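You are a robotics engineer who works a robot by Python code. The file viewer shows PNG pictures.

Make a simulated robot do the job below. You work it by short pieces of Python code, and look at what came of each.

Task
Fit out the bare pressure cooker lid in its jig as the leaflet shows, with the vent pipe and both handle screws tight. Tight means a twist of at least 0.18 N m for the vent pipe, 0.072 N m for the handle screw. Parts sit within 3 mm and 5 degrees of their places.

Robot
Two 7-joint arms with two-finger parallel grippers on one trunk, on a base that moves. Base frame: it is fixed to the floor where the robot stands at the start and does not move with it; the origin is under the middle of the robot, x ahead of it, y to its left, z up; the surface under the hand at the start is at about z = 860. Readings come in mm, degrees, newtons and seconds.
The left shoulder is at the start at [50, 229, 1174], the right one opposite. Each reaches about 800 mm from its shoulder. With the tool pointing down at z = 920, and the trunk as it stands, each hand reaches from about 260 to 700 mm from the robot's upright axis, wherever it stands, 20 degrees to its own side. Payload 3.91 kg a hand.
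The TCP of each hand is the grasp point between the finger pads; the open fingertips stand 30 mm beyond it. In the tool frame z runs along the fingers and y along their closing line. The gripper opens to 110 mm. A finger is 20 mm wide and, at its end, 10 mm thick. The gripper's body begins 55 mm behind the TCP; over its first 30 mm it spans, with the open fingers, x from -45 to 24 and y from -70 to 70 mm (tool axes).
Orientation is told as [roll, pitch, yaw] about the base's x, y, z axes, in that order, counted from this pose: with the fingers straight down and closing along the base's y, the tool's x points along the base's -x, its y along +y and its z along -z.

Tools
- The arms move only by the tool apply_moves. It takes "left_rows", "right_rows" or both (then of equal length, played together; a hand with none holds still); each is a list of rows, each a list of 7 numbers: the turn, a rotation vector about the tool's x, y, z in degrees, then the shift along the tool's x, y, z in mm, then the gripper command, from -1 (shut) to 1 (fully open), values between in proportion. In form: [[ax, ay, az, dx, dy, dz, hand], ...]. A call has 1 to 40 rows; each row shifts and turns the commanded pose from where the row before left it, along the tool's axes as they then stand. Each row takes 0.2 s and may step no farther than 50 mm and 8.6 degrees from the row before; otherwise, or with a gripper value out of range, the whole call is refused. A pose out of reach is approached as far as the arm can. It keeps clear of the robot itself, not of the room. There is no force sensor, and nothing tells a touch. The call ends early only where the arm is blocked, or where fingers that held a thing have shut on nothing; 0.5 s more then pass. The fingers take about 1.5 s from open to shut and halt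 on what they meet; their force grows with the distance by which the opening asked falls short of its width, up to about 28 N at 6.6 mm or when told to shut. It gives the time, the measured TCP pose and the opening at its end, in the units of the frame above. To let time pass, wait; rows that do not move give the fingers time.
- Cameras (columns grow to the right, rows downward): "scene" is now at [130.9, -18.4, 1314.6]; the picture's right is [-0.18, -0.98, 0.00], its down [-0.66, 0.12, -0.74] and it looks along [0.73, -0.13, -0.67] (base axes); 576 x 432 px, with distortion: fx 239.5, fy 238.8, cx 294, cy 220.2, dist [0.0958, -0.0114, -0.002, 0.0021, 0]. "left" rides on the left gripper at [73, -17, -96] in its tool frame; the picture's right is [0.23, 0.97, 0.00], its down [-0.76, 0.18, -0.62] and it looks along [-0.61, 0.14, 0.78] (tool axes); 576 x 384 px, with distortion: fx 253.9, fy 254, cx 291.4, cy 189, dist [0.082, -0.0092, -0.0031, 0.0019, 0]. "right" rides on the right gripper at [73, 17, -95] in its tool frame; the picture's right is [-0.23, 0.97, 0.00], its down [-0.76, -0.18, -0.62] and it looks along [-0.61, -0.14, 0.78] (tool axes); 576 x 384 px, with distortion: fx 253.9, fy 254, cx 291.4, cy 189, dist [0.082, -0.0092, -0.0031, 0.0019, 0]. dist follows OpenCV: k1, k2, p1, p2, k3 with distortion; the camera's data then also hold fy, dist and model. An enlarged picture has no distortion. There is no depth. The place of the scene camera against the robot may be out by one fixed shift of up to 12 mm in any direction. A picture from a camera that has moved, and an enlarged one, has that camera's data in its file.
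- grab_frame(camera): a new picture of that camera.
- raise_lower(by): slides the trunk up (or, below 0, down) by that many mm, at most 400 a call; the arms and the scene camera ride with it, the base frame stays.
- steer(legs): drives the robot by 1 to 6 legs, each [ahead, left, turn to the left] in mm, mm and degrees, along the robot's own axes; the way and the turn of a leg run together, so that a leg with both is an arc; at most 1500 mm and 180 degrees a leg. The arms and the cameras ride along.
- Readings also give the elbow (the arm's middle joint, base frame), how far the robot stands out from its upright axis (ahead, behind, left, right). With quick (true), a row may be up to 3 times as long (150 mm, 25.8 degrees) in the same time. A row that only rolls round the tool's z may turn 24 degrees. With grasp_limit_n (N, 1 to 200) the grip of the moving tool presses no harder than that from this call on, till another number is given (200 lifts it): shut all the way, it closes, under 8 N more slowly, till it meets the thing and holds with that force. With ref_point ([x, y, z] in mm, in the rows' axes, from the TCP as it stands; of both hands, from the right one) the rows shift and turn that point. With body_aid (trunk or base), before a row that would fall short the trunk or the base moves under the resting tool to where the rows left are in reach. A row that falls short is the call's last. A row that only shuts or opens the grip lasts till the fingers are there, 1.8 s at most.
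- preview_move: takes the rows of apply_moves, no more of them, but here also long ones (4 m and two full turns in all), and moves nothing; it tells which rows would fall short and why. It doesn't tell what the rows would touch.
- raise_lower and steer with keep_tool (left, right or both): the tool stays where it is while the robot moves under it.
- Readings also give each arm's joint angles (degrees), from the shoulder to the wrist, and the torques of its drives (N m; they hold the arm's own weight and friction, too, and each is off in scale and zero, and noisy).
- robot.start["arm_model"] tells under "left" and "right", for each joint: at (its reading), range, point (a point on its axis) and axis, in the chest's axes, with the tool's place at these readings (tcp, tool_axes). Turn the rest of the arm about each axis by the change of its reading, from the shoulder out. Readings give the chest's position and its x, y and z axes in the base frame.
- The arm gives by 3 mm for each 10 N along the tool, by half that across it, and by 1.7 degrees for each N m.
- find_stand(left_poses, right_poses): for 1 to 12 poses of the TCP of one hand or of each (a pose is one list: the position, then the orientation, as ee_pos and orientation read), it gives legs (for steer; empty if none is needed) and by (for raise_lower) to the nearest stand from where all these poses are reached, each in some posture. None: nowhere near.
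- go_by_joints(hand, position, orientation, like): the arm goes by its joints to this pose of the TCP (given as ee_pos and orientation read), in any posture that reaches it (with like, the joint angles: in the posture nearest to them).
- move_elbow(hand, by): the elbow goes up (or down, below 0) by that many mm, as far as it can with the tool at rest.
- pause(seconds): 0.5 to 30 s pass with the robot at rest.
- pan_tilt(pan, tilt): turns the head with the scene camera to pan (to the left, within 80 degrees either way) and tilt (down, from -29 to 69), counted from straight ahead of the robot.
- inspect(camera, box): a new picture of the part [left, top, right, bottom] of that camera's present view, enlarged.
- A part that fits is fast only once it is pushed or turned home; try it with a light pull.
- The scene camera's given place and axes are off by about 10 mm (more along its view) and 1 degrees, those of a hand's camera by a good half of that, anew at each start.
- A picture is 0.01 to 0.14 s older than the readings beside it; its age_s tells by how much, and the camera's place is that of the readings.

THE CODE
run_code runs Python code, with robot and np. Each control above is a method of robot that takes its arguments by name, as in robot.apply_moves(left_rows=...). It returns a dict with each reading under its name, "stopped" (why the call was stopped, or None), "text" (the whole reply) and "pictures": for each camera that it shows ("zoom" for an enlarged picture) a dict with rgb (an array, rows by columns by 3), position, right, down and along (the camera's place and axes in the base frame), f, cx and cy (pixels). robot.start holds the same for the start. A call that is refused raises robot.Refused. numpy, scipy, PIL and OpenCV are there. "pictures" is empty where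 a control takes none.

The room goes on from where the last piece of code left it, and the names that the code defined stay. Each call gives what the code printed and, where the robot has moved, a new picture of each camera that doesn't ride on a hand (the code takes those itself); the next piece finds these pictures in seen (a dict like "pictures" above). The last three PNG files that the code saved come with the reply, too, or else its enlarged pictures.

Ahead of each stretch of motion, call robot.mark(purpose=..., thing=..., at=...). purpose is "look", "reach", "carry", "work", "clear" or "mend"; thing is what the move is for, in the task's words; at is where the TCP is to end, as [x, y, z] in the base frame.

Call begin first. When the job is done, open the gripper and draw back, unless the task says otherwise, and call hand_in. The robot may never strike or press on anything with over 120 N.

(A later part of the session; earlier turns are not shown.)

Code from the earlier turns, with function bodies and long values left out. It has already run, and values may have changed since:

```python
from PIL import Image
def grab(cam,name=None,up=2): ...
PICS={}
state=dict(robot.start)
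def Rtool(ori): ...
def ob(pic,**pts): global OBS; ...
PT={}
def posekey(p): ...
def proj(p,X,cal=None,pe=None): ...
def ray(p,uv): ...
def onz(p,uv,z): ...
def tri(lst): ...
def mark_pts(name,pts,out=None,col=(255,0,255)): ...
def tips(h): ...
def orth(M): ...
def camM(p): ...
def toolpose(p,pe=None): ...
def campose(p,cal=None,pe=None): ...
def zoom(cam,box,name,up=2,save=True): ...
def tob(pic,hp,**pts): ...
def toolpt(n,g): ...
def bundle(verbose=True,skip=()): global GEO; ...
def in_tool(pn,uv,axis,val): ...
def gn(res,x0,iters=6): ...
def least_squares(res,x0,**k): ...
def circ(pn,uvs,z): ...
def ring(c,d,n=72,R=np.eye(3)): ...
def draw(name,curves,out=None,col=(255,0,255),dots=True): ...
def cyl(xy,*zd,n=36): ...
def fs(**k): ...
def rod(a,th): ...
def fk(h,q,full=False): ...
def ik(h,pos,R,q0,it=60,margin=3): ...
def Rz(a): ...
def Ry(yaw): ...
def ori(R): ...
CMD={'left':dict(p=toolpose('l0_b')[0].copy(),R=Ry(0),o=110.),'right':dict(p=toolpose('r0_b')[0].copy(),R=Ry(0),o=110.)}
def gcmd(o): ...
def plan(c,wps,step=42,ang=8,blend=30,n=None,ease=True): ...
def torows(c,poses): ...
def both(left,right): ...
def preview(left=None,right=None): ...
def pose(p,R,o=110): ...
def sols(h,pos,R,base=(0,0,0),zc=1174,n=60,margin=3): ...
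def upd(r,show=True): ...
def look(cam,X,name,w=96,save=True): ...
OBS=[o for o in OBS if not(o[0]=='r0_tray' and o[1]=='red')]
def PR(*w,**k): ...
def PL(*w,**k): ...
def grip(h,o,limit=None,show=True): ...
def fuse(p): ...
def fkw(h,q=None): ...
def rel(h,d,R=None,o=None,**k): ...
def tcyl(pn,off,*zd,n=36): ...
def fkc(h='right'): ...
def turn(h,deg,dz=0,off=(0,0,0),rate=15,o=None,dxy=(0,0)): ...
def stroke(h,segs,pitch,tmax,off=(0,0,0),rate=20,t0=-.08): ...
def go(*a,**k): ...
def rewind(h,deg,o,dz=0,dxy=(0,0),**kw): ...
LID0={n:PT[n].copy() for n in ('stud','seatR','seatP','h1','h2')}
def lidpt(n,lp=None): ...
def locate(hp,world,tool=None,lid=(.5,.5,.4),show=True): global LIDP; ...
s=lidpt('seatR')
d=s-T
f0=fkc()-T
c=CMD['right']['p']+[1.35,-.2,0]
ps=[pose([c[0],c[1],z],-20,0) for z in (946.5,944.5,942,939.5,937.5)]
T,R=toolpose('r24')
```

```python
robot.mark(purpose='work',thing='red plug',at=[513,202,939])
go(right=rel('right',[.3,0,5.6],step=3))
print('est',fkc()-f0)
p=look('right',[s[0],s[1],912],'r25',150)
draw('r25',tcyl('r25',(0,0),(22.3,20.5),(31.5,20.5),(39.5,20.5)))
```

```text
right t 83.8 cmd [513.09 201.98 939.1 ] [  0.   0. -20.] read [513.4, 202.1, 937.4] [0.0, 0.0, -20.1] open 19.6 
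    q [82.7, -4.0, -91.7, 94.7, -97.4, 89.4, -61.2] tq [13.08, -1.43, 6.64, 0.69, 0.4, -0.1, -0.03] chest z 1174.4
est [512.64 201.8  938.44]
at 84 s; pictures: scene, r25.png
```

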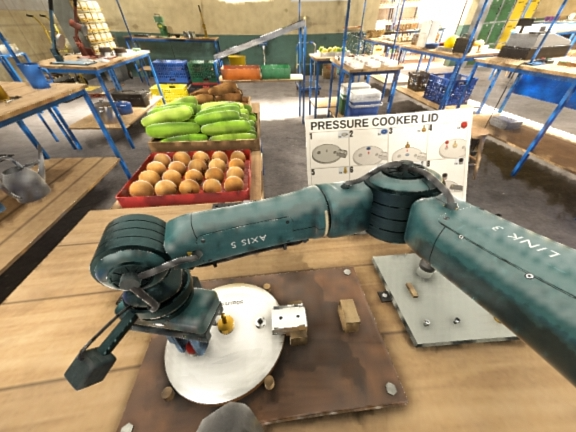

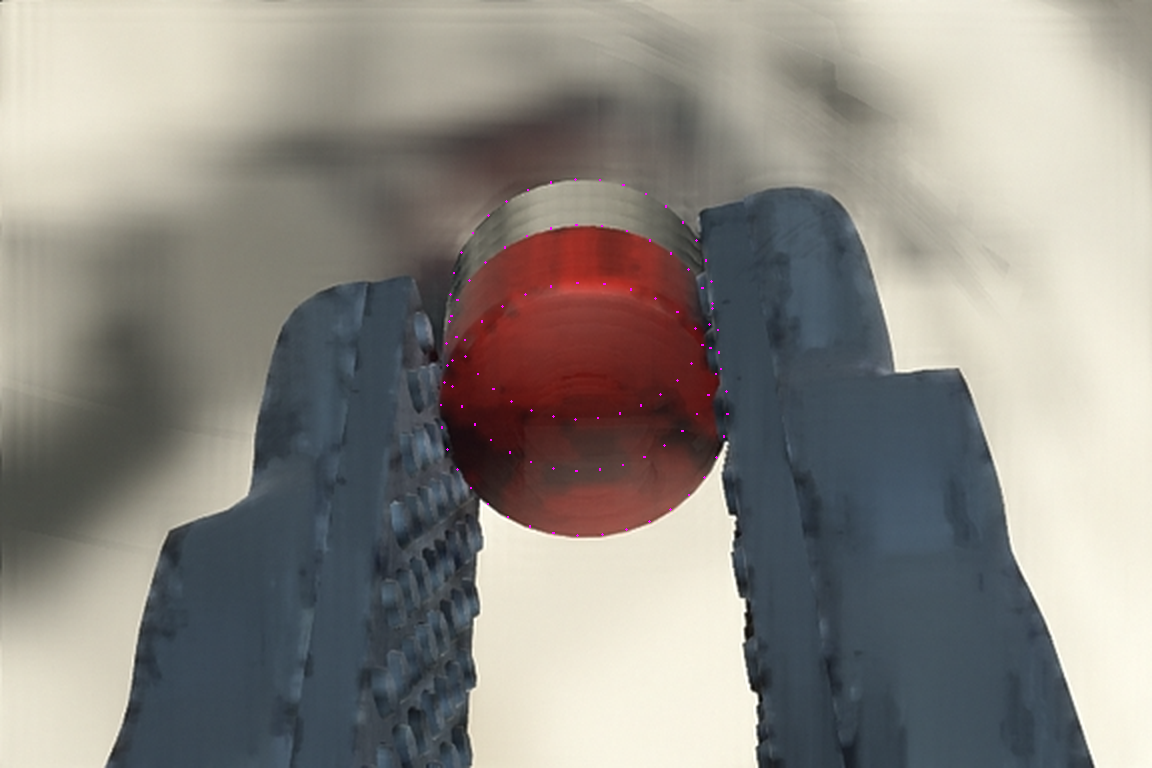

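```python
v=PT['pin']; c=CMD['right']['p']; sp=lidpt('seatP'); print(v,sp)
preview(right=[pose([c[0],c[1],995],-20),pose([v[0],v[1],975],-20),pose([v[0],v[1],910],-20),pose([v[0],v[1],985],-20),pose([sp[0],sp[1],985],-20),pose([sp[0],sp[1],945],-20)])
```

```text
[ 492.46 -332.81  895.45] [534.6   97.16 907.18]
every row is in reach
at 84 s; pictures: scene
```

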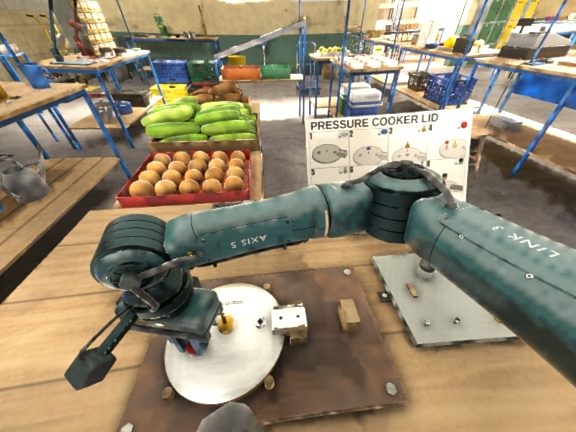

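```python
robot.mark(purpose='clear',thing='red plug',at=[c[0],c[1],995])
grip('right',30,show=False)
robot.mark(purpose='reach',thing='brass pin',at=[v[0],v[1],913])
ps=PR(([c[0],c[1],1000],-20,30),([v[0],v[1]+1,975],-20,26),([v[0],v[1]+1,942],-20,26),blend=18)
ps+=plan(ps[-1],[([v[0],v[1],928],)],step=9)
go(right=ps)
p=look('right',[v[0],v[1],890],'r26',150)
draw('r26',cyl(v,(895.4,5.4),(893,9),(875,16),(872,16)))
print(toolpose('r26')[0])
p=look('scene',[535,125,915],'s26',135)
s=lidpt('seatR'); draw('s26',cyl(s,(s[2],20.5),(s[2]+9.2,20.5))+[lidpt(n) for n in ('seatP','h1','h2','ventTop')]+[PT['pegFR'],PT['pegFL']])
```

```text
right t 88.7 cmd [ 492.46 -332.81  928.  ] [  0.   0. -20.] read [492.5, -332.9, 926.6] [-0.2, -0.1, -19.9] open 27.5 
    q [72.3, 96.2, -85.0, 122.8, -95.5, 78.4, -132.9] tq [4.46, 2.51, 5.55, 0.01, 0.14, 0.07, -0.03] chest z 1174.7
[ 492.39 -332.81  927.58]
at 89 s; pictures: scene, r26.png, s26.png
```

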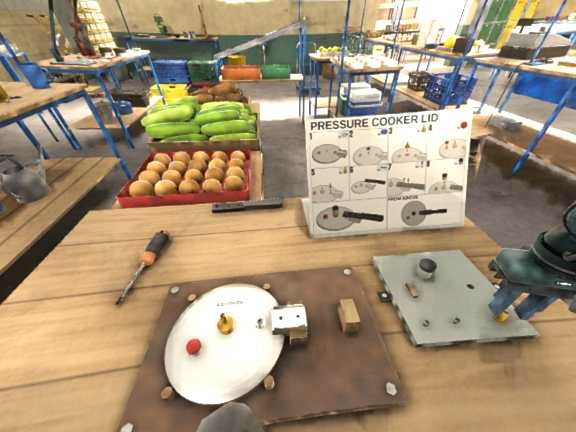

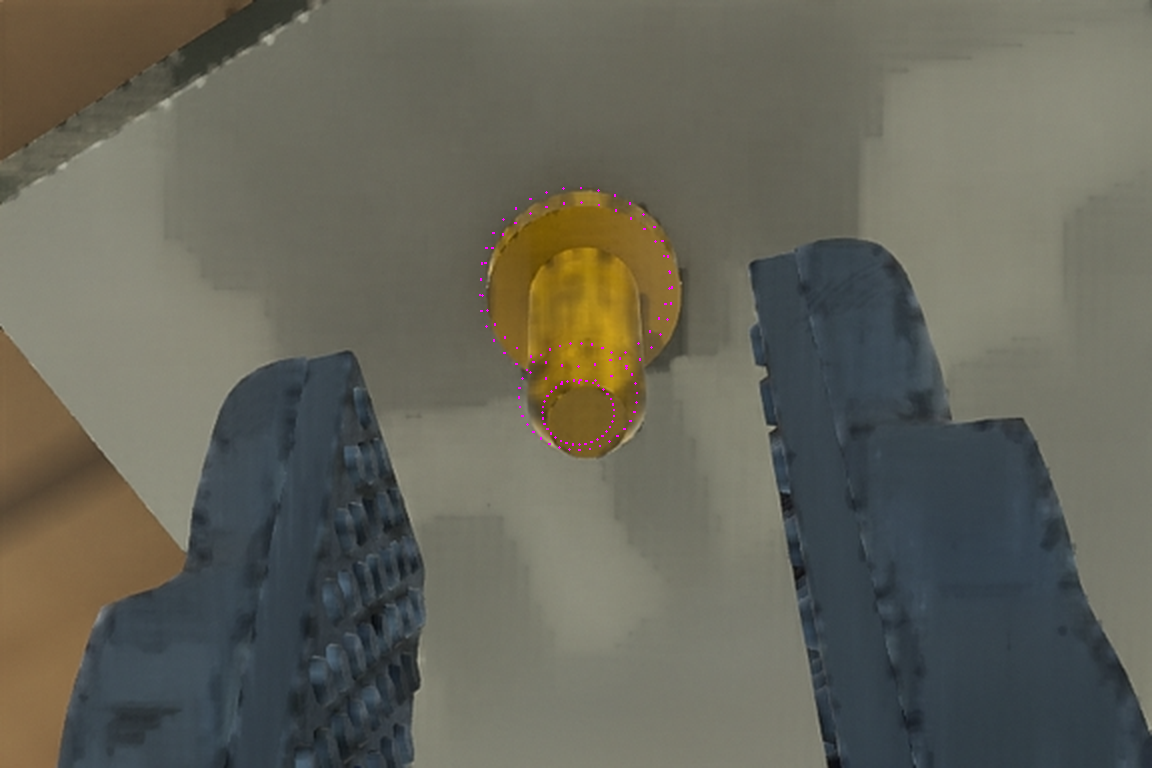

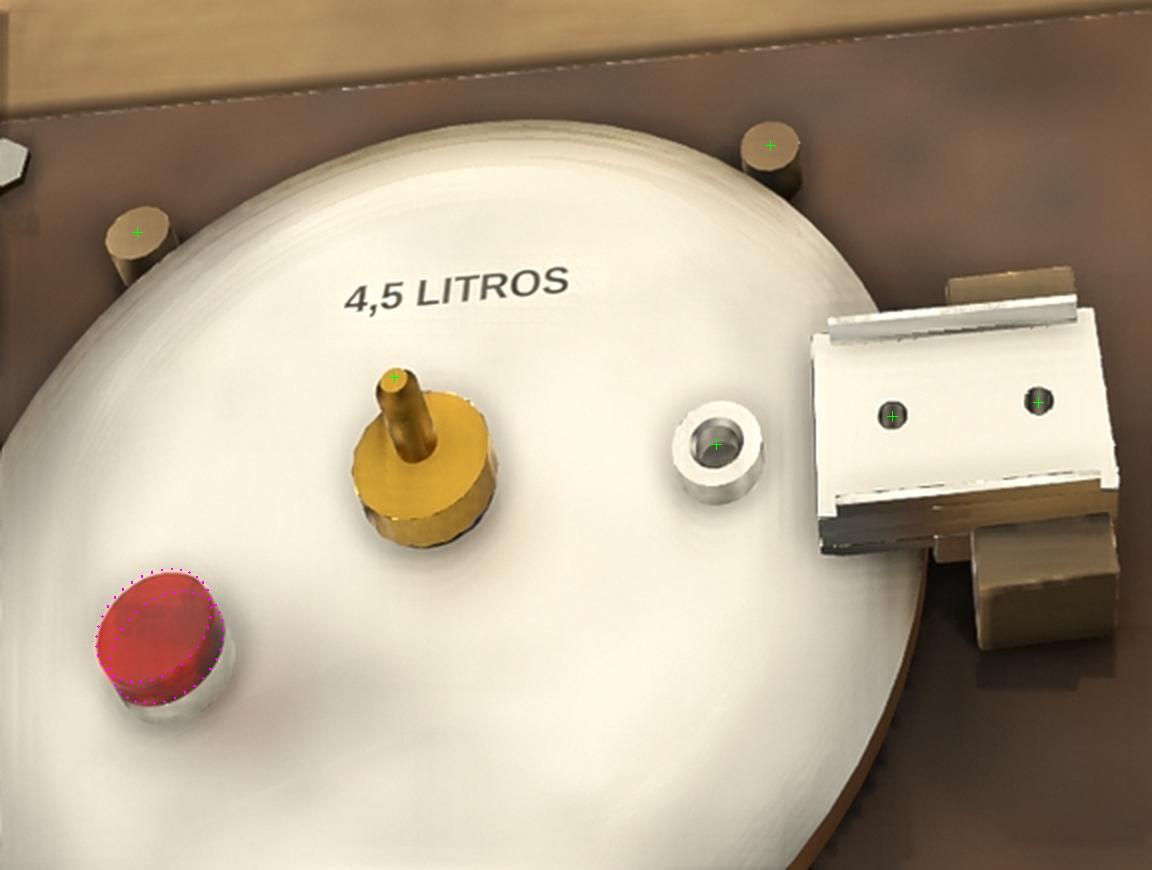

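```python
locate(None,{'s26':dict(pegFR=(770.5,146),pegFL=(138,233),seatP=(717,442.5),h1=(892,414.5),h2=(1038.5,400.5),ventTop=(395,380))})
ps=rel('right',[.3,.2,-15],o=20,step=8)
go(right=ps+[dict(ps[-1],o=0)],grasp_limit_n=14)
assert state['right_opening']>6
s=lidpt('seatP'); c=CMD['right']['p']
robot.mark(purpose='carry',thing='brass pin',at=[s[0],s[1],948])
ps=PR(([c[0],c[1],929],),step=8,ease=False)
ps+=plan(ps[-1],[([c[0],c[1],985],-20,0),([s[0],s[1]-8,985],-20,0)],blend=18)
ps+=plan(ps[-1],[([s[0],s[1]-.5,972],)],step=8)
go(right=ps)
p=look('right',[s[0],s[1]-5,915],'r27',260)
draw('r27',tcyl('r27',(0,0),(17.5,5.4),(38,16),(41,16))+cyl(s,(s[2],11),(s[2],18))+[lidpt('h1')])
p=look('scene',[s[0],s[1],925],'s27',100)
draw('s27',tcyl('r27',(0,0),(17.5,5.4),(38,16),(41,16))+cyl(s,(s[2],11),(s[2],18))+[lidpt('h1')])
```

```text
lid [ 0.45 -0.17 -0.76] res [-0.2  0.   0.2  0.3  0.   0.9  0.3  0.6 -0.  -0.5 -0.3 -1.5]
right t 90.4 cmd [ 492.76 -332.61  913.  ] [  0.   0. -20.] read [491.7, -334.3, 914.1] [-0.2, -0.1, -19.9] open 7.5 
    q [70.8, 95.4, -86.2, 122.1, -97.0, 76.2, -132.5] tq [4.74, 2.41, 5.1, 0.13, 0.18, 0.02, -0.05] chest z 1174.7
right t 94.5 cmd [534.8   96.65 972.  ] [  0.   0. -20.] read [536.4, 96.4, 972.4] [0.0, -0.2, -20.0] open 7.5 
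    q [84.9, 15.7, -87.3, 110.0, -94.2, 92.9, -66.0] tq [12.41, -0.46, 5.73, 0.01, 0.04, -0.21, -0.07] chest z 1174.8
at 94 s; pictures: scene, r27.png, s27.png
```

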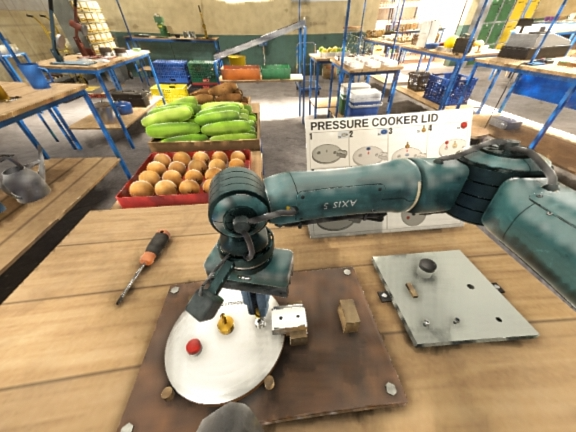

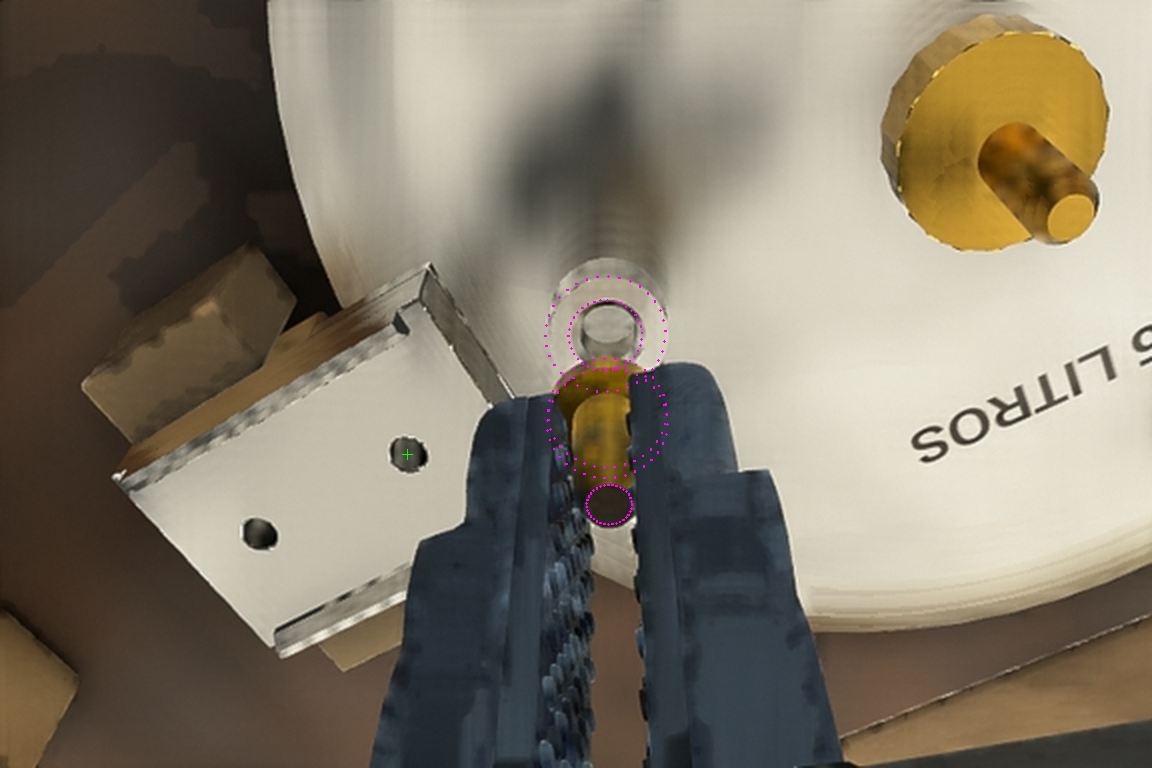

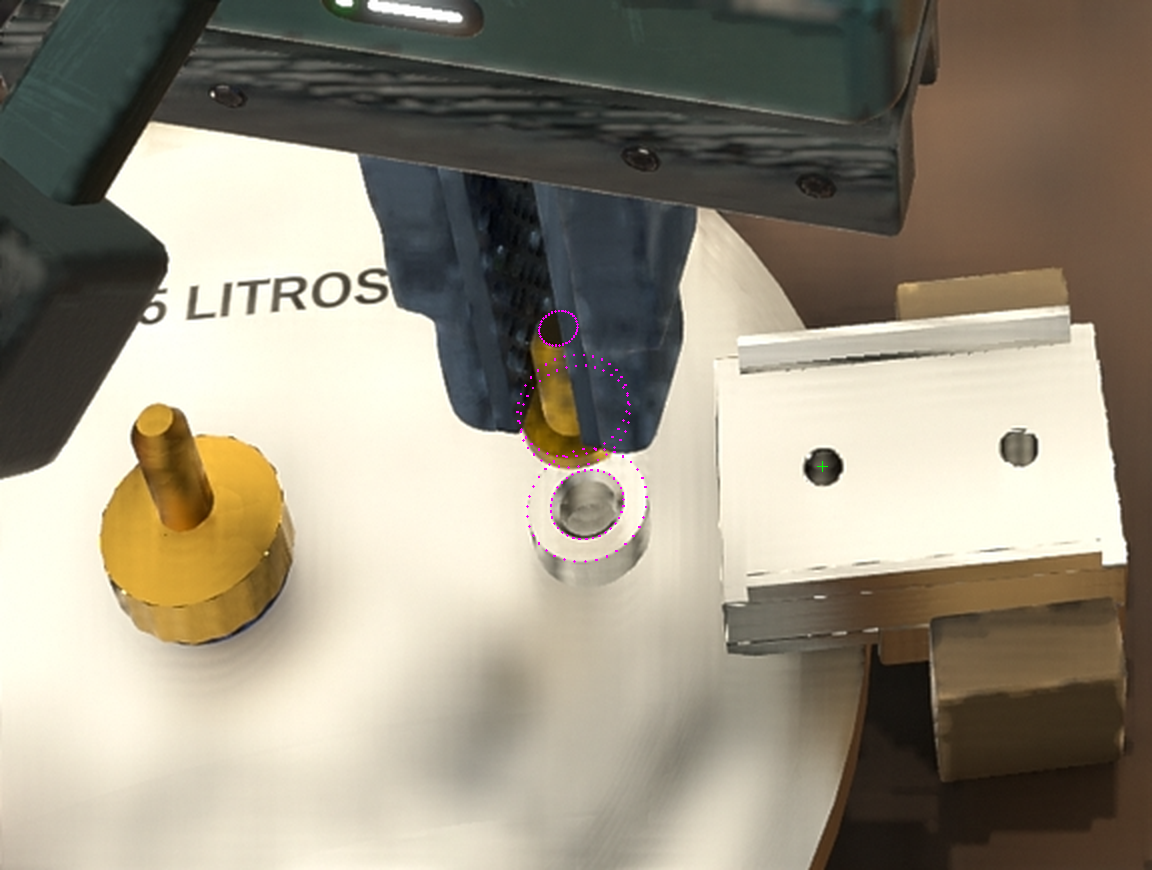

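```python
T,R=locate('r27',{'r27':dict(seatP=(608.5,334),h1=(408,454.5),h2=(259,534)),'s27':dict(seatP=(588,503.5),h1=(823,466),h2=(1019,447.5))},{'s27':dict(b2=(227,96),b3=(640,158),b4=(816,185))})
vt=tri([('r27',(1070,218)),('s27',(155,420))]); print('ventTop',vt,lidpt('ventTop'))
s=lidpt('seatP'); print(s-T); f0=fkc()-T
go(right=PR(([s[0]-.1,s[1],957],),step=8))
print('est',fkc()-f0,'target',s)
p=look('right',[s[0],s[1]-15,915],'r28',230)
draw('r28',tcyl('r28',(0,0),(17.5,5.4),(49.8,18),(57.8,18)))
```

```text
lid [ 0.52 -0.06 -0.91] res [-1.2  1.1 -0.  -1.   0.6 -0.6  0.   0.3 -0.1  0.4 -0.2 -1.  -0.4 -1.1  0.4  0.6  0.1  0.7]
T [535.65  96.38 971.51] [ -0.06  -0.08 -19.99] T-cmd [ 0.85 -0.27 -0.49]
ventTop [539.63 155.32 940.61] [539.45 154.96 941.87]
[ -0.92   0.89 -64.33]
right t 95.4 cmd [534.63  97.27 957.  ] [  0.   0. -20.] read [534.3, 97.7, 953.4] [0.0, -0.2, -20.0] open 7.5 
    q [83.4, 15.7, -88.9, 110.0, -96.3, 91.5, -65.9] tq [12.04, -0.16, 5.85, 0.23, 0.1, -0.08, -0.07] chest z 1174.8
est [534.51  96.7  955.05] target [534.73  97.27 907.18]
at 95 s; pictures: scene, r28.png
```

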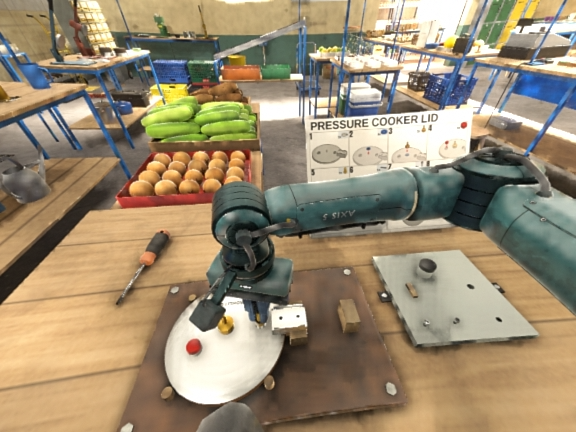

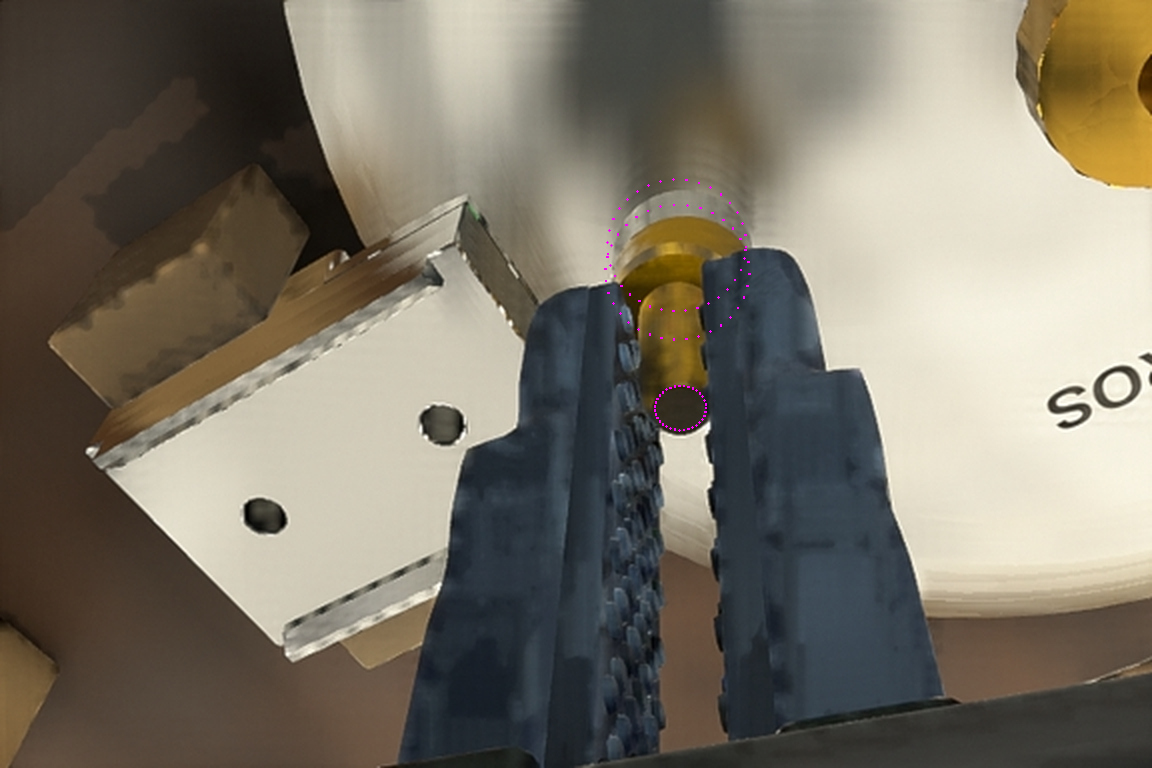

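```python
c=CMD['right']['p']+[.35,.35,0]
go(right=[pose([c[0],c[1],z],-20,0) for z in (955.5,953,950.5,948.5,947.3)])
print('est',fkc()-f0,'target',s)
p=look('right',[s[0],s[1],915],'r29',130)
draw('r29',tcyl('r29',(0,0),(17.5,5.4),(41,18),(49,18)))
```

```text
right t 96.6 cmd [534.98  97.62 947.3 ] [  0.   0. -20.] read [535.7, 97.3, 948.1] [0.0, -0.2, -19.9] open 7.5 
    q [82.7, 15.4, -89.6, 109.4, -97.2, 91.0, -66.2] tq [11.03, -0.44, 5.13, 0.36, 0.05, -0.43, -0.09] chest z 1174.8
est [535.45  97.88 947.41] target [534.73  97.27 907.18]
at 97 s; pictures: scene, r29.png
```

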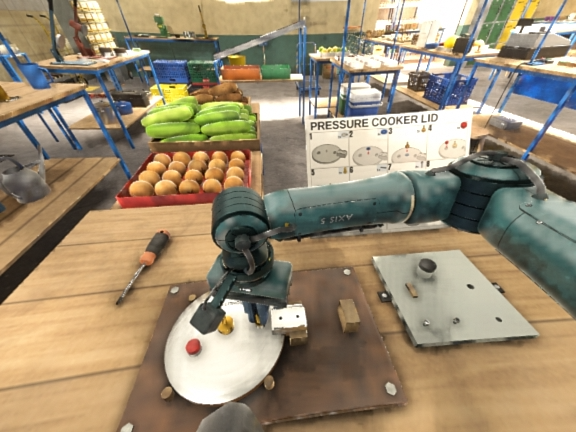

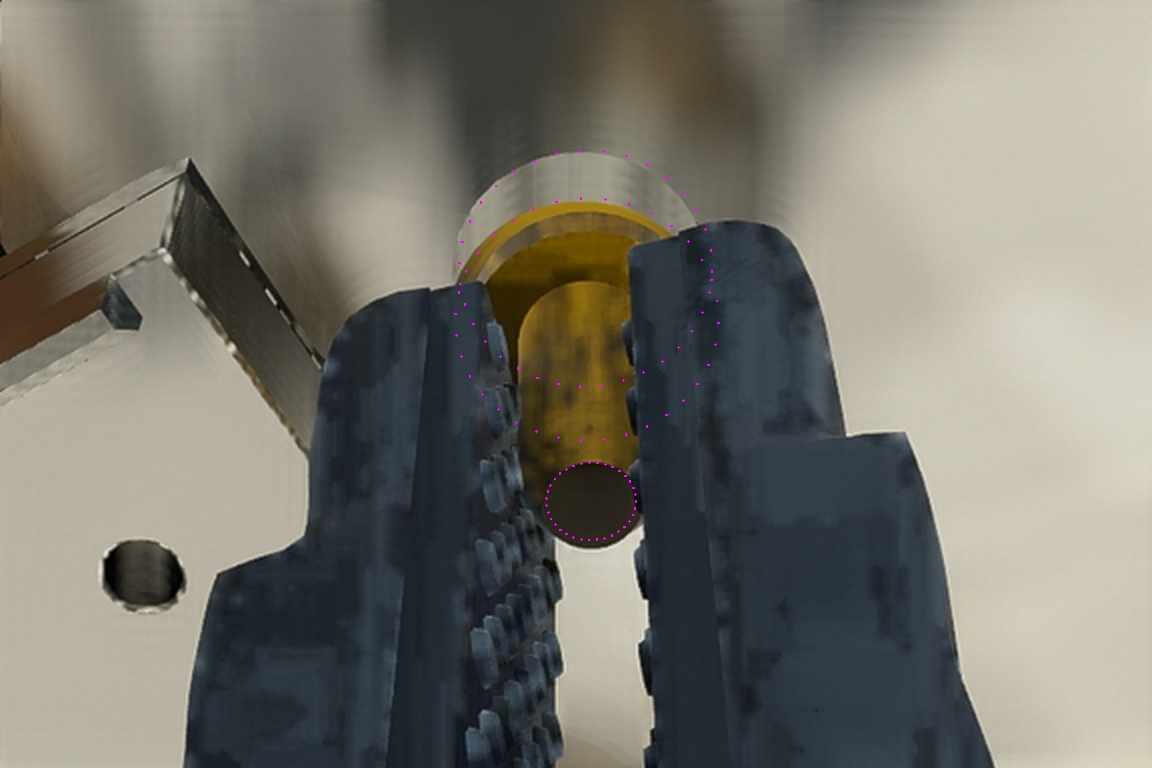

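```python
for n in ('HP','H1','H2','Hc','Hcb'): print(n,PT[n])
for z in (874,): print([onz('s1_handle',uv,z) for uv in ((192,451),(328,442),(441,434))], onz('s1_handle',(142,531),860),onz('s1_handle',(505,505),860),onz('s1_handle',(945,385),876))
for x in (800,830,860,890,915,941):
    print(x); fs(left_poses=[[x,105,893,0,0,87]])
for b in ((185,90,-40),(185,90,-45),(185,90,-50)):
    print(b,[ (round(s_[0]),s_[1].round()) for s_ in sols('left',[941,105,893],87,b,n=20)[:3]])
```

```text
HP [949.32 209.68 872.83]
H1 [947.19 173.85 872.84]
H2 [945.57 143.85 872.85]
Hc [932.07 223.62 873.83]
Hcb [935.24 224.76 858.51]
[array([947.76, 209.42, 874.  ]), array([945.43, 173.61, 874.  ]), array([943.73, 143.66, 874.  ])] [933.25 224.2  860.  ] [927.6  128.68 860.  ] [939.45   7.13 876.  ]
800
legs: [[-75.0, 0.0, 0.0], [0.0, 0.0, -60.0]]
by: 0.0
830
legs: [[-75.0, 0.0, 0.0], [0.0, 0.0, -60.0]]
by: -100.0
860
legs: [[0.0, 75.0, 0.0], [0.0, 0.0, -90.0]]
by: 0.0
890
legs: [[0.0, 75.0, 0.0], [0.0, 0.0, -90.0]]
by: 0.0
915
legs: [[0.0, 75.0, 0.0], [0.0, 0.0, -90.0]]
by: -100.0
941
legs: [[0.0, 75.0, 0.0], [0.0, 0.0, -90.0]]
by: -100.0
(185, 90, -40) [(31, array([ 75.,  45., -76.,  37.,  81., -84., 118.])), (25, array([ 73.,  10.,  70.,  37., -62., -90.,  83.])), (22, array([  92.,   42., -125.,   37.,  -61.,   71.,  -64.]))]
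(185, 90, -45) [(34, array([  82.,   11.,   96.,   46.,   93.,   81., -105.])), (31, array([  91.,   54., -116.,   46.,  -72.,   72.,  -59.])), (25, array([  73.,   11.,   77.,   46.,  113.,   90., -104.]))]
(185, 90, -50) [(37, array([  89.,   16.,  110.,   53., -102.,  -74.,   70.])), (31, array([  92.,   64., -116.,   53.,  -75.,   72.,  -57.])), (22, array([  97.,   19.,  125.,   53., -119.,  -66.,   73.]))]
at 97 s; pictures: scene
```

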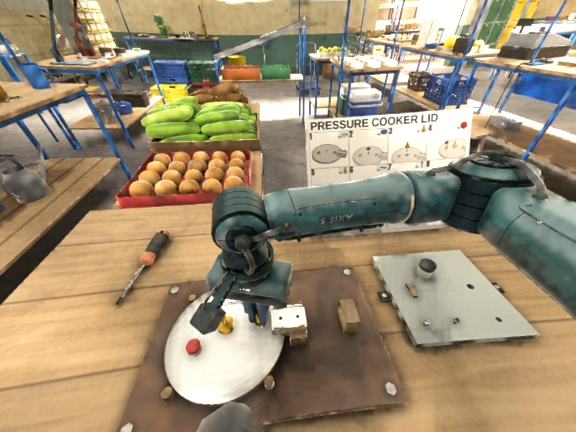

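```python
for pn,uvs in (('r12all',[(20,190),(68,200),(110,205),(20,300),(25,100)]),('r13all',[(1070,270),(1000,320),(1150,420),(1100,200),(1150,230)])):
    for uv in uvs:
        c,d=ray(pn,uv); print(pn,uv,c.round(),d,'at x=185:',(c+d*(185-c[0])/d[0]).round(),'floor',(c+d*(100-c[2])/d[2]).round())
a=Image.fromarray(PICS['r12all']['rgb'][40:384,0:200]).resize((600,1032),Image.LANCZOS); b=Image.fromarray(PICS['r13all']['rgb'][0:344,376:576]).resize((600,1032),Image.LANCZOS)
im=Image.new('RGB',(1200,1032)); im.paste(a,(0,0)); im.paste(b,(600,0)); im.point(lambda v:int(255*(v/255)**.6)).save('a.png')
```

```text
r12all (20, 190) [ 553.  223. 1039.] [-0.81 -0.26 -0.53] at x=185: [185. 104. 796.] floor [-870. -238.  100.]
r12all (68, 200) [ 553.  223. 1039.] [-0.75 -0.34 -0.56] at x=185: [185.  57. 763.] floor [-699. -344.  100.]
r12all (110, 205) [ 553.  223. 1039.] [-0.69 -0.41 -0.6 ] at x=185: [185.   4. 718.] floor [-524. -420.  100.]
r12all (20, 300) [ 553.  223. 1039.] [-0.82 -0.46 -0.33] at x=185: [185.  18. 890.] floor [-1764. -1071.   100.]
r12all (25, 100) [ 553.  223. 1039.] [-0.74 -0.08 -0.67] at x=185: [185. 181. 704.] floor [-479.  105.  100.]
r13all (1070, 270) [ 548.   87. 1039.] [-0.7   0.27 -0.66] at x=185: [185. 225. 697.] floor [-450.  467.  100.]
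r13all (1000, 320) [ 548.   87. 1039.] [-0.66  0.36 -0.66] at x=185: [185. 284. 673.] floor [-384.  592.  100.]
r13all (1150, 420) [ 548.   87. 1039.] [-0.78  0.39 -0.5 ] at x=185: [185. 268. 807.] floor [-922.  820.  100.]
r13all (1100, 200) [ 548.   87. 1039.] [-0.7   0.18 -0.69] at x=185: [185. 180. 682.] floor [-407.  332.  100.]
r13all (1150, 230) [ 548.   87. 1039.] [-0.74  0.2  -0.64] at x=185: [185. 183. 726.] floor [-540.  373.  100.]
at 97 s; pictures: a.png
```

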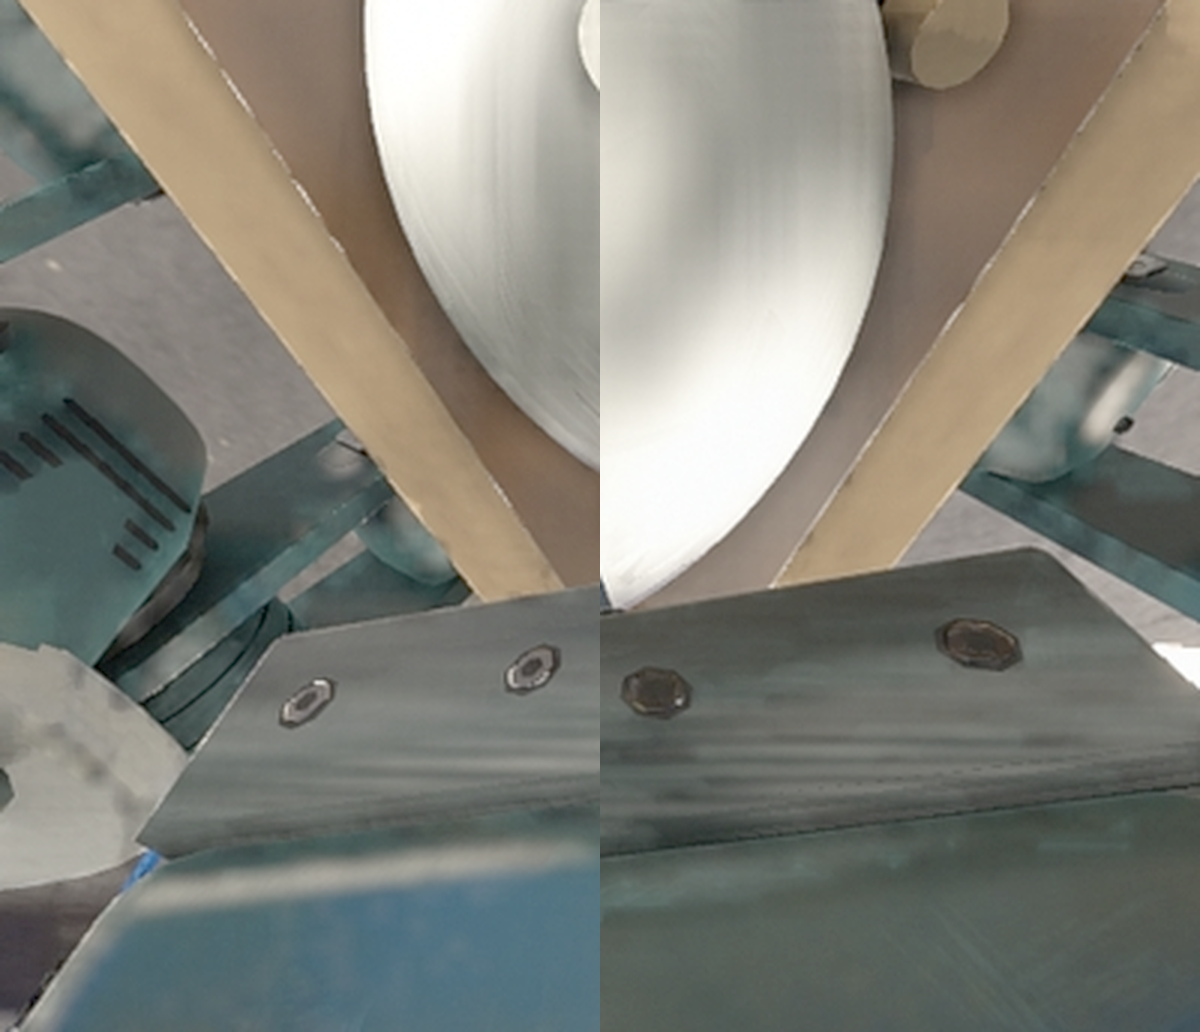

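```python
c=CMD['right']['p']
robot.mark(purpose='clear',thing='brass pin',at=[500,-200,990])
grip('right',18,show=False)
go(right=PR(([c[0],c[1],990],-20,18),([500,-200,990],-10,22),blend=18))
p=look('scene',[535,90,915],'s30',120)
s=lidpt('seatP'); draw('s30',cyl(s,(s[2],18),(s[2]+3,16),(s[2]+23.4,5.4))+[lidpt(n) for n in ('h1','h2','ventTop')]+[PT['pegFR']])
```

```text
right t 99.6 cmd [ 500. -200.  990.] [  0.   0. -10.] read [498.7, -200.9, 988.5] [0.1, 0.0, -10.0] open 20.7 
    q [81.8, 78.5, -80.2, 134.8, -89.9, 92.3, -113.9] tq [7.03, 0.05, 4.73, -0.42, 0.11, 0.05, -0.01] chest z 1174.8
at 100 s; pictures: scene, s30.png
```

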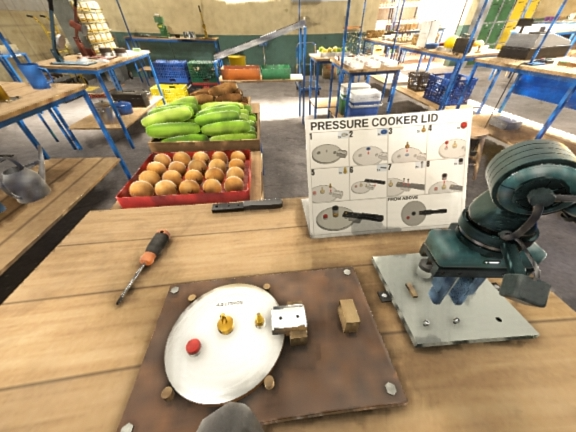

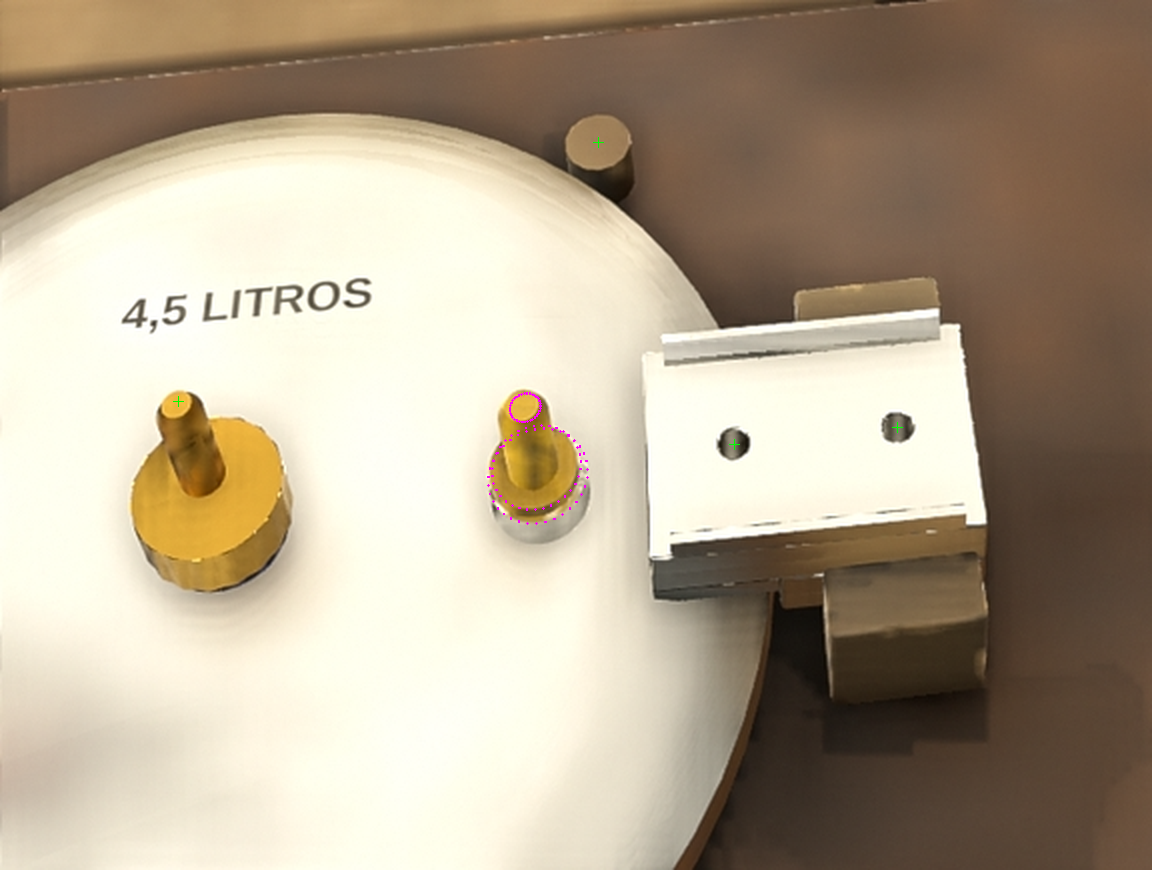

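```python
LID0['ventTop'][2]=940.7; LID0['pinTop']=LID0['seatP']+[0,0,23.4]
p=look('right',[498,-225,880],'r30',260,save=False)
robot.mark(purpose='reach',thing='handle',at=[941,105,893])
r=upd(robot.steer(legs=[[-35,-15,-6],[0,0,-49]],keep_tool='right'))
```

```text
clock: 108.7
left_ee_pos: [681.2, -100.9, 1129.3]
left_orientation: [-0.2, 0.2, 12.8]
left_opening: 71.8
left_joint angles: [114.8, 64.3, -95.7, 98.0, -76.7, 104.8, -75.1]
left_joint torques: [9.03, -1.78, 5.16, -1.08, -0.2, -0.05, -0.11]
left_elbow: [669.4, 187.8, 1236.3]
right_ee_pos: [488.3, -213.5, 988.7]
right_orientation: [0.2, 0.2, -12.5]
right_opening: 20.7
right_joint angles: [87.8, -8.4, -86.4, 71.0, -93.2, 93.1, -145.4]
right_joint torques: [14.38, -0.38, 5.55, -0.69, 0.15, -0.04, -0.1]
right_elbow: [205.5, -309.4, 1164.0]
trunk travel left (down, up): [-395.0, 108.0]
robot x, y, heading: [149.3, 76.6, -57.1]
stands out: [498.0, 295.0, 563.0, 295.0]
chest position: [148.7, 77.1, 1173.5]
chest axes: [[0.5429, -0.8398, 0.0], [0.8398, 0.5429, 0.0], [0.0, 0.0, 1.0]]
head pan, tilt: [-10.0, 39.0]
at 109 s; pictures: scene, 238_zoom.png, 239_zoom.png
```

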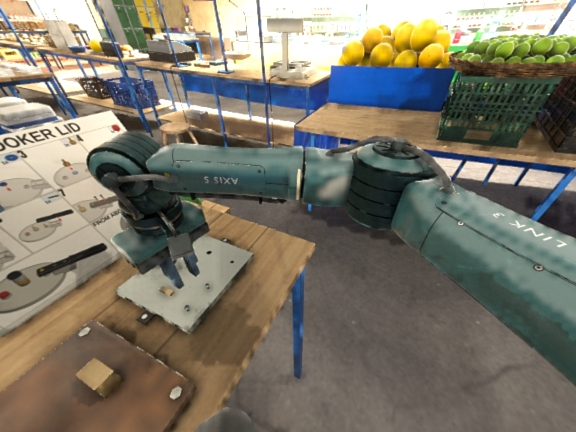

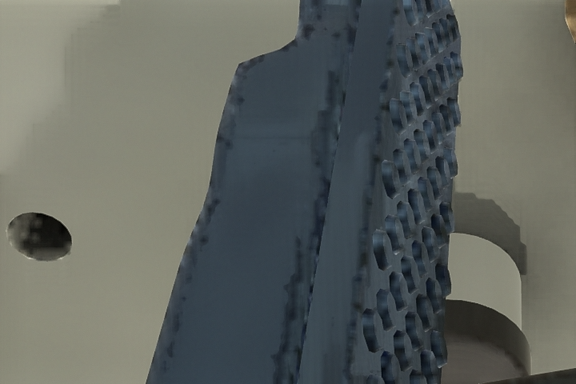

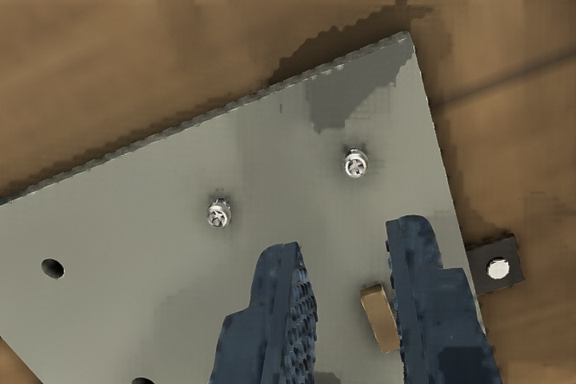

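```python
def sync(h):
    p=zoom(h,[200,150,300,220],'_tmp',save=False)
    CMD[h]=dict(p=(p['tc']+p['tcp'])/2,R=p['RT'].copy(),o=CMD[h]['o'])
    o=ori(CMD[h]['R'])
    if np.abs(o[:2]).max()<.6: CMD[h]['R']=Ry(o[2])
sync('left'); sync('right')
ps=PL(([790,110,1080],50,60),([941.6,110,990],86.5,56),([941.6,110,945],86.5,56),blend=30)
r=preview(left=ps+[pose([941.6,110,893],86.5)])
if 'every row' in r['text']:
    upd(robot.pan_tilt(pan=58,tilt=35),False)
    go(left=ps)
    p=look('left',[943,125,872],'l31',300)
    p=look('scene',[943,125,885],'s31',110)
```

```text
every row is in reach
left t 113.8 cmd [941.6 110.  945. ] [ 0.   0.  86.5] read [939.9, 109.2, 941.7] [0.0, 0.4, 86.5] open 55.8 
    q [94.3, 74.9, -107.8, 47.2, -79.4, 80.6, -65.2] tq [7.29, -0.12, 3.92, -1.23, -0.1, 0.07, -0.16] chest z 1174.0
at 114 s; pictures: scene, l31.png, s31.png
```

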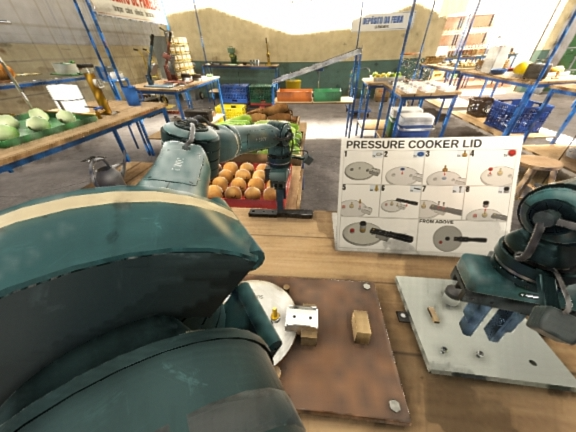

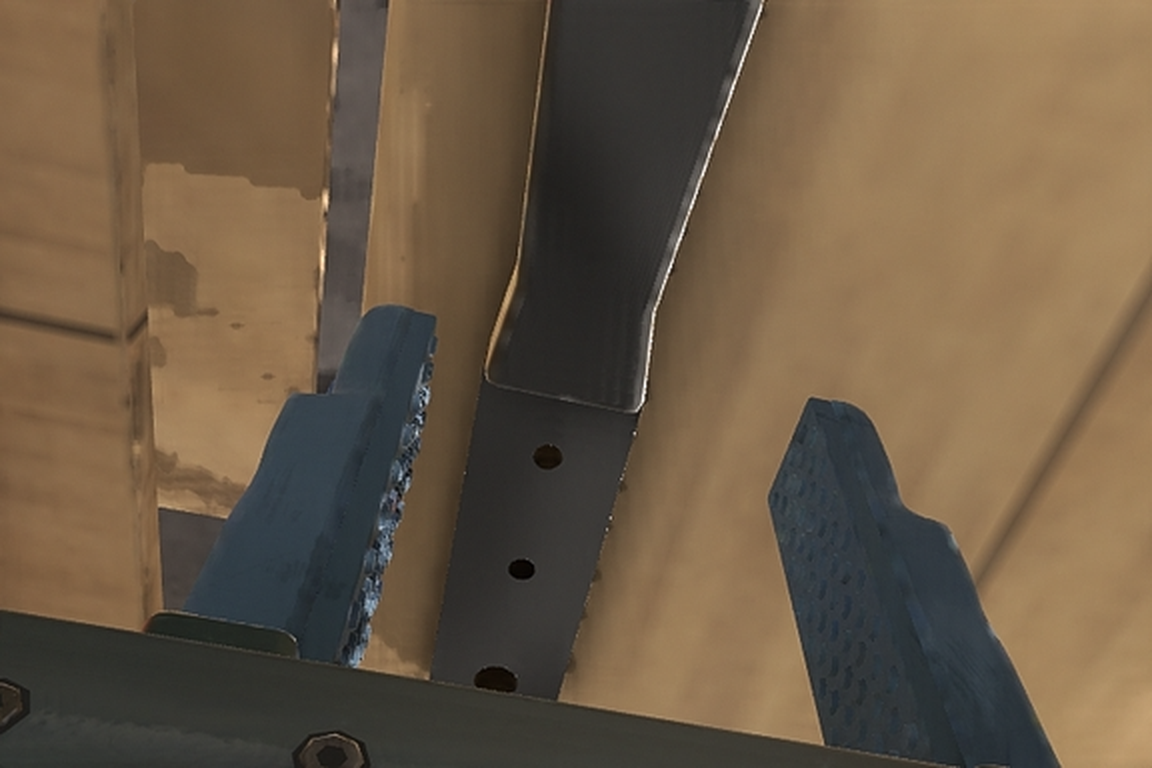

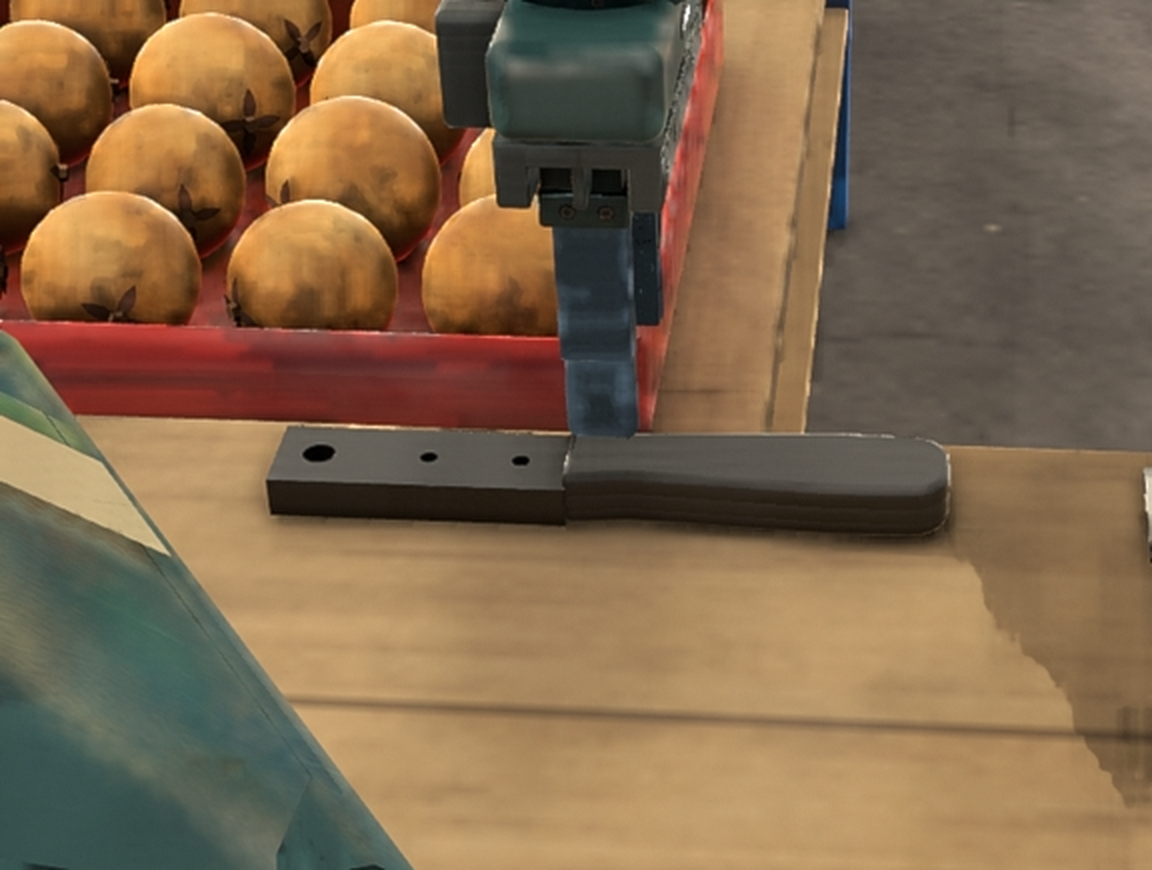

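```python
ob('l31',H2=(547.5,456.5),H1=(521.5,569))
for n in ('H1','H2'): print(n,tri([(o[0],o[2]) for o in OBS if o[1]==n]))
T,R=toolpose('l31'); print(T,ori(R),PICS['l31']['tc'])
for z in (873,874,875):
    a=onz('l31',(547.5,456.5),z); b=onz('l31',(521.5,569),z); print(a,b,np.linalg.norm(a-b),np.degrees(np.arctan2(*(b-a)[[1,0]])))
a=onz('l31',(547.5,456.5),874)
for nm,uv,z in (('flatL',(483,378),874),('flatL2',(431,679),874),('flatR',(639,413),874),('flatR2',(558,699),874),('waistL',(517,262),875),('waistR',(658,305),875),('farL',(546,0),875),('farR',(766,0),875),('HP',(496,680),874)):
    print(nm,Ry(86.5).T@(onz('l31',uv,z)-a))
```

```text
H1 [947.74 173.93 872.48]
H2 [946.13 143.88 872.48]
[939.27 110.32 942.06] [ 0.02  0.46 86.56] [938.64 111.43 942.42]
[946.15 143.39 873.  ] [947.75 173.41 873.  ] 30.057238577447627 86.94749555222253
[946.2  142.78 874.  ] [947.79 172.62 874.  ] 29.88585072564051 86.94749555222239
[946.25 142.16 875.  ] [947.83 171.83 875.  ] 29.714462873833384 86.94749555222246
flatL [ 14.48 -15.67   0.  ]
flatL2 [-68.29 -14.88   0.  ]
flatR [13.99 15.6   0.  ]
flatR2 [-67.93  16.56   0.  ]
waistL [ 38.96 -13.48  -1.  ]
waistR [36.95 13.09 -1.  ]
farL [ 80.32 -16.64  -1.  ]
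farR [88.02 16.06 -1.  ]
HP [-65.     0.54   0.  ]
at 114 s; pictures: none, as the robot has not moved
```

```python
go(left=rel('left',[4.2,-6.8,-48.6],R=87,o=44,step=16))
p=look('left',[944,125,872],'l32',300)
T,R=toolpose('l32'); print(T,ori(R),p['tc'])
```

```text
left t 115.1 cmd [945.8 103.2 896.4] [ 0.  0. 87.] read [944.8, 101.5, 893.8] [0.3, 0.3, 87.0] open 45.0 
    q [85.1, 69.8, -107.6, 39.8, -73.3, 74.8, -67.9] tq [8.43, 2.96, 2.97, -1.17, -0.18, -0.14, -0.16] chest z 1174.0
[944.48 101.71 893.89] [ 0.24  0.3  86.98] [944.16 101.92 893.99]
at 115 s; pictures: scene, l32.png
```

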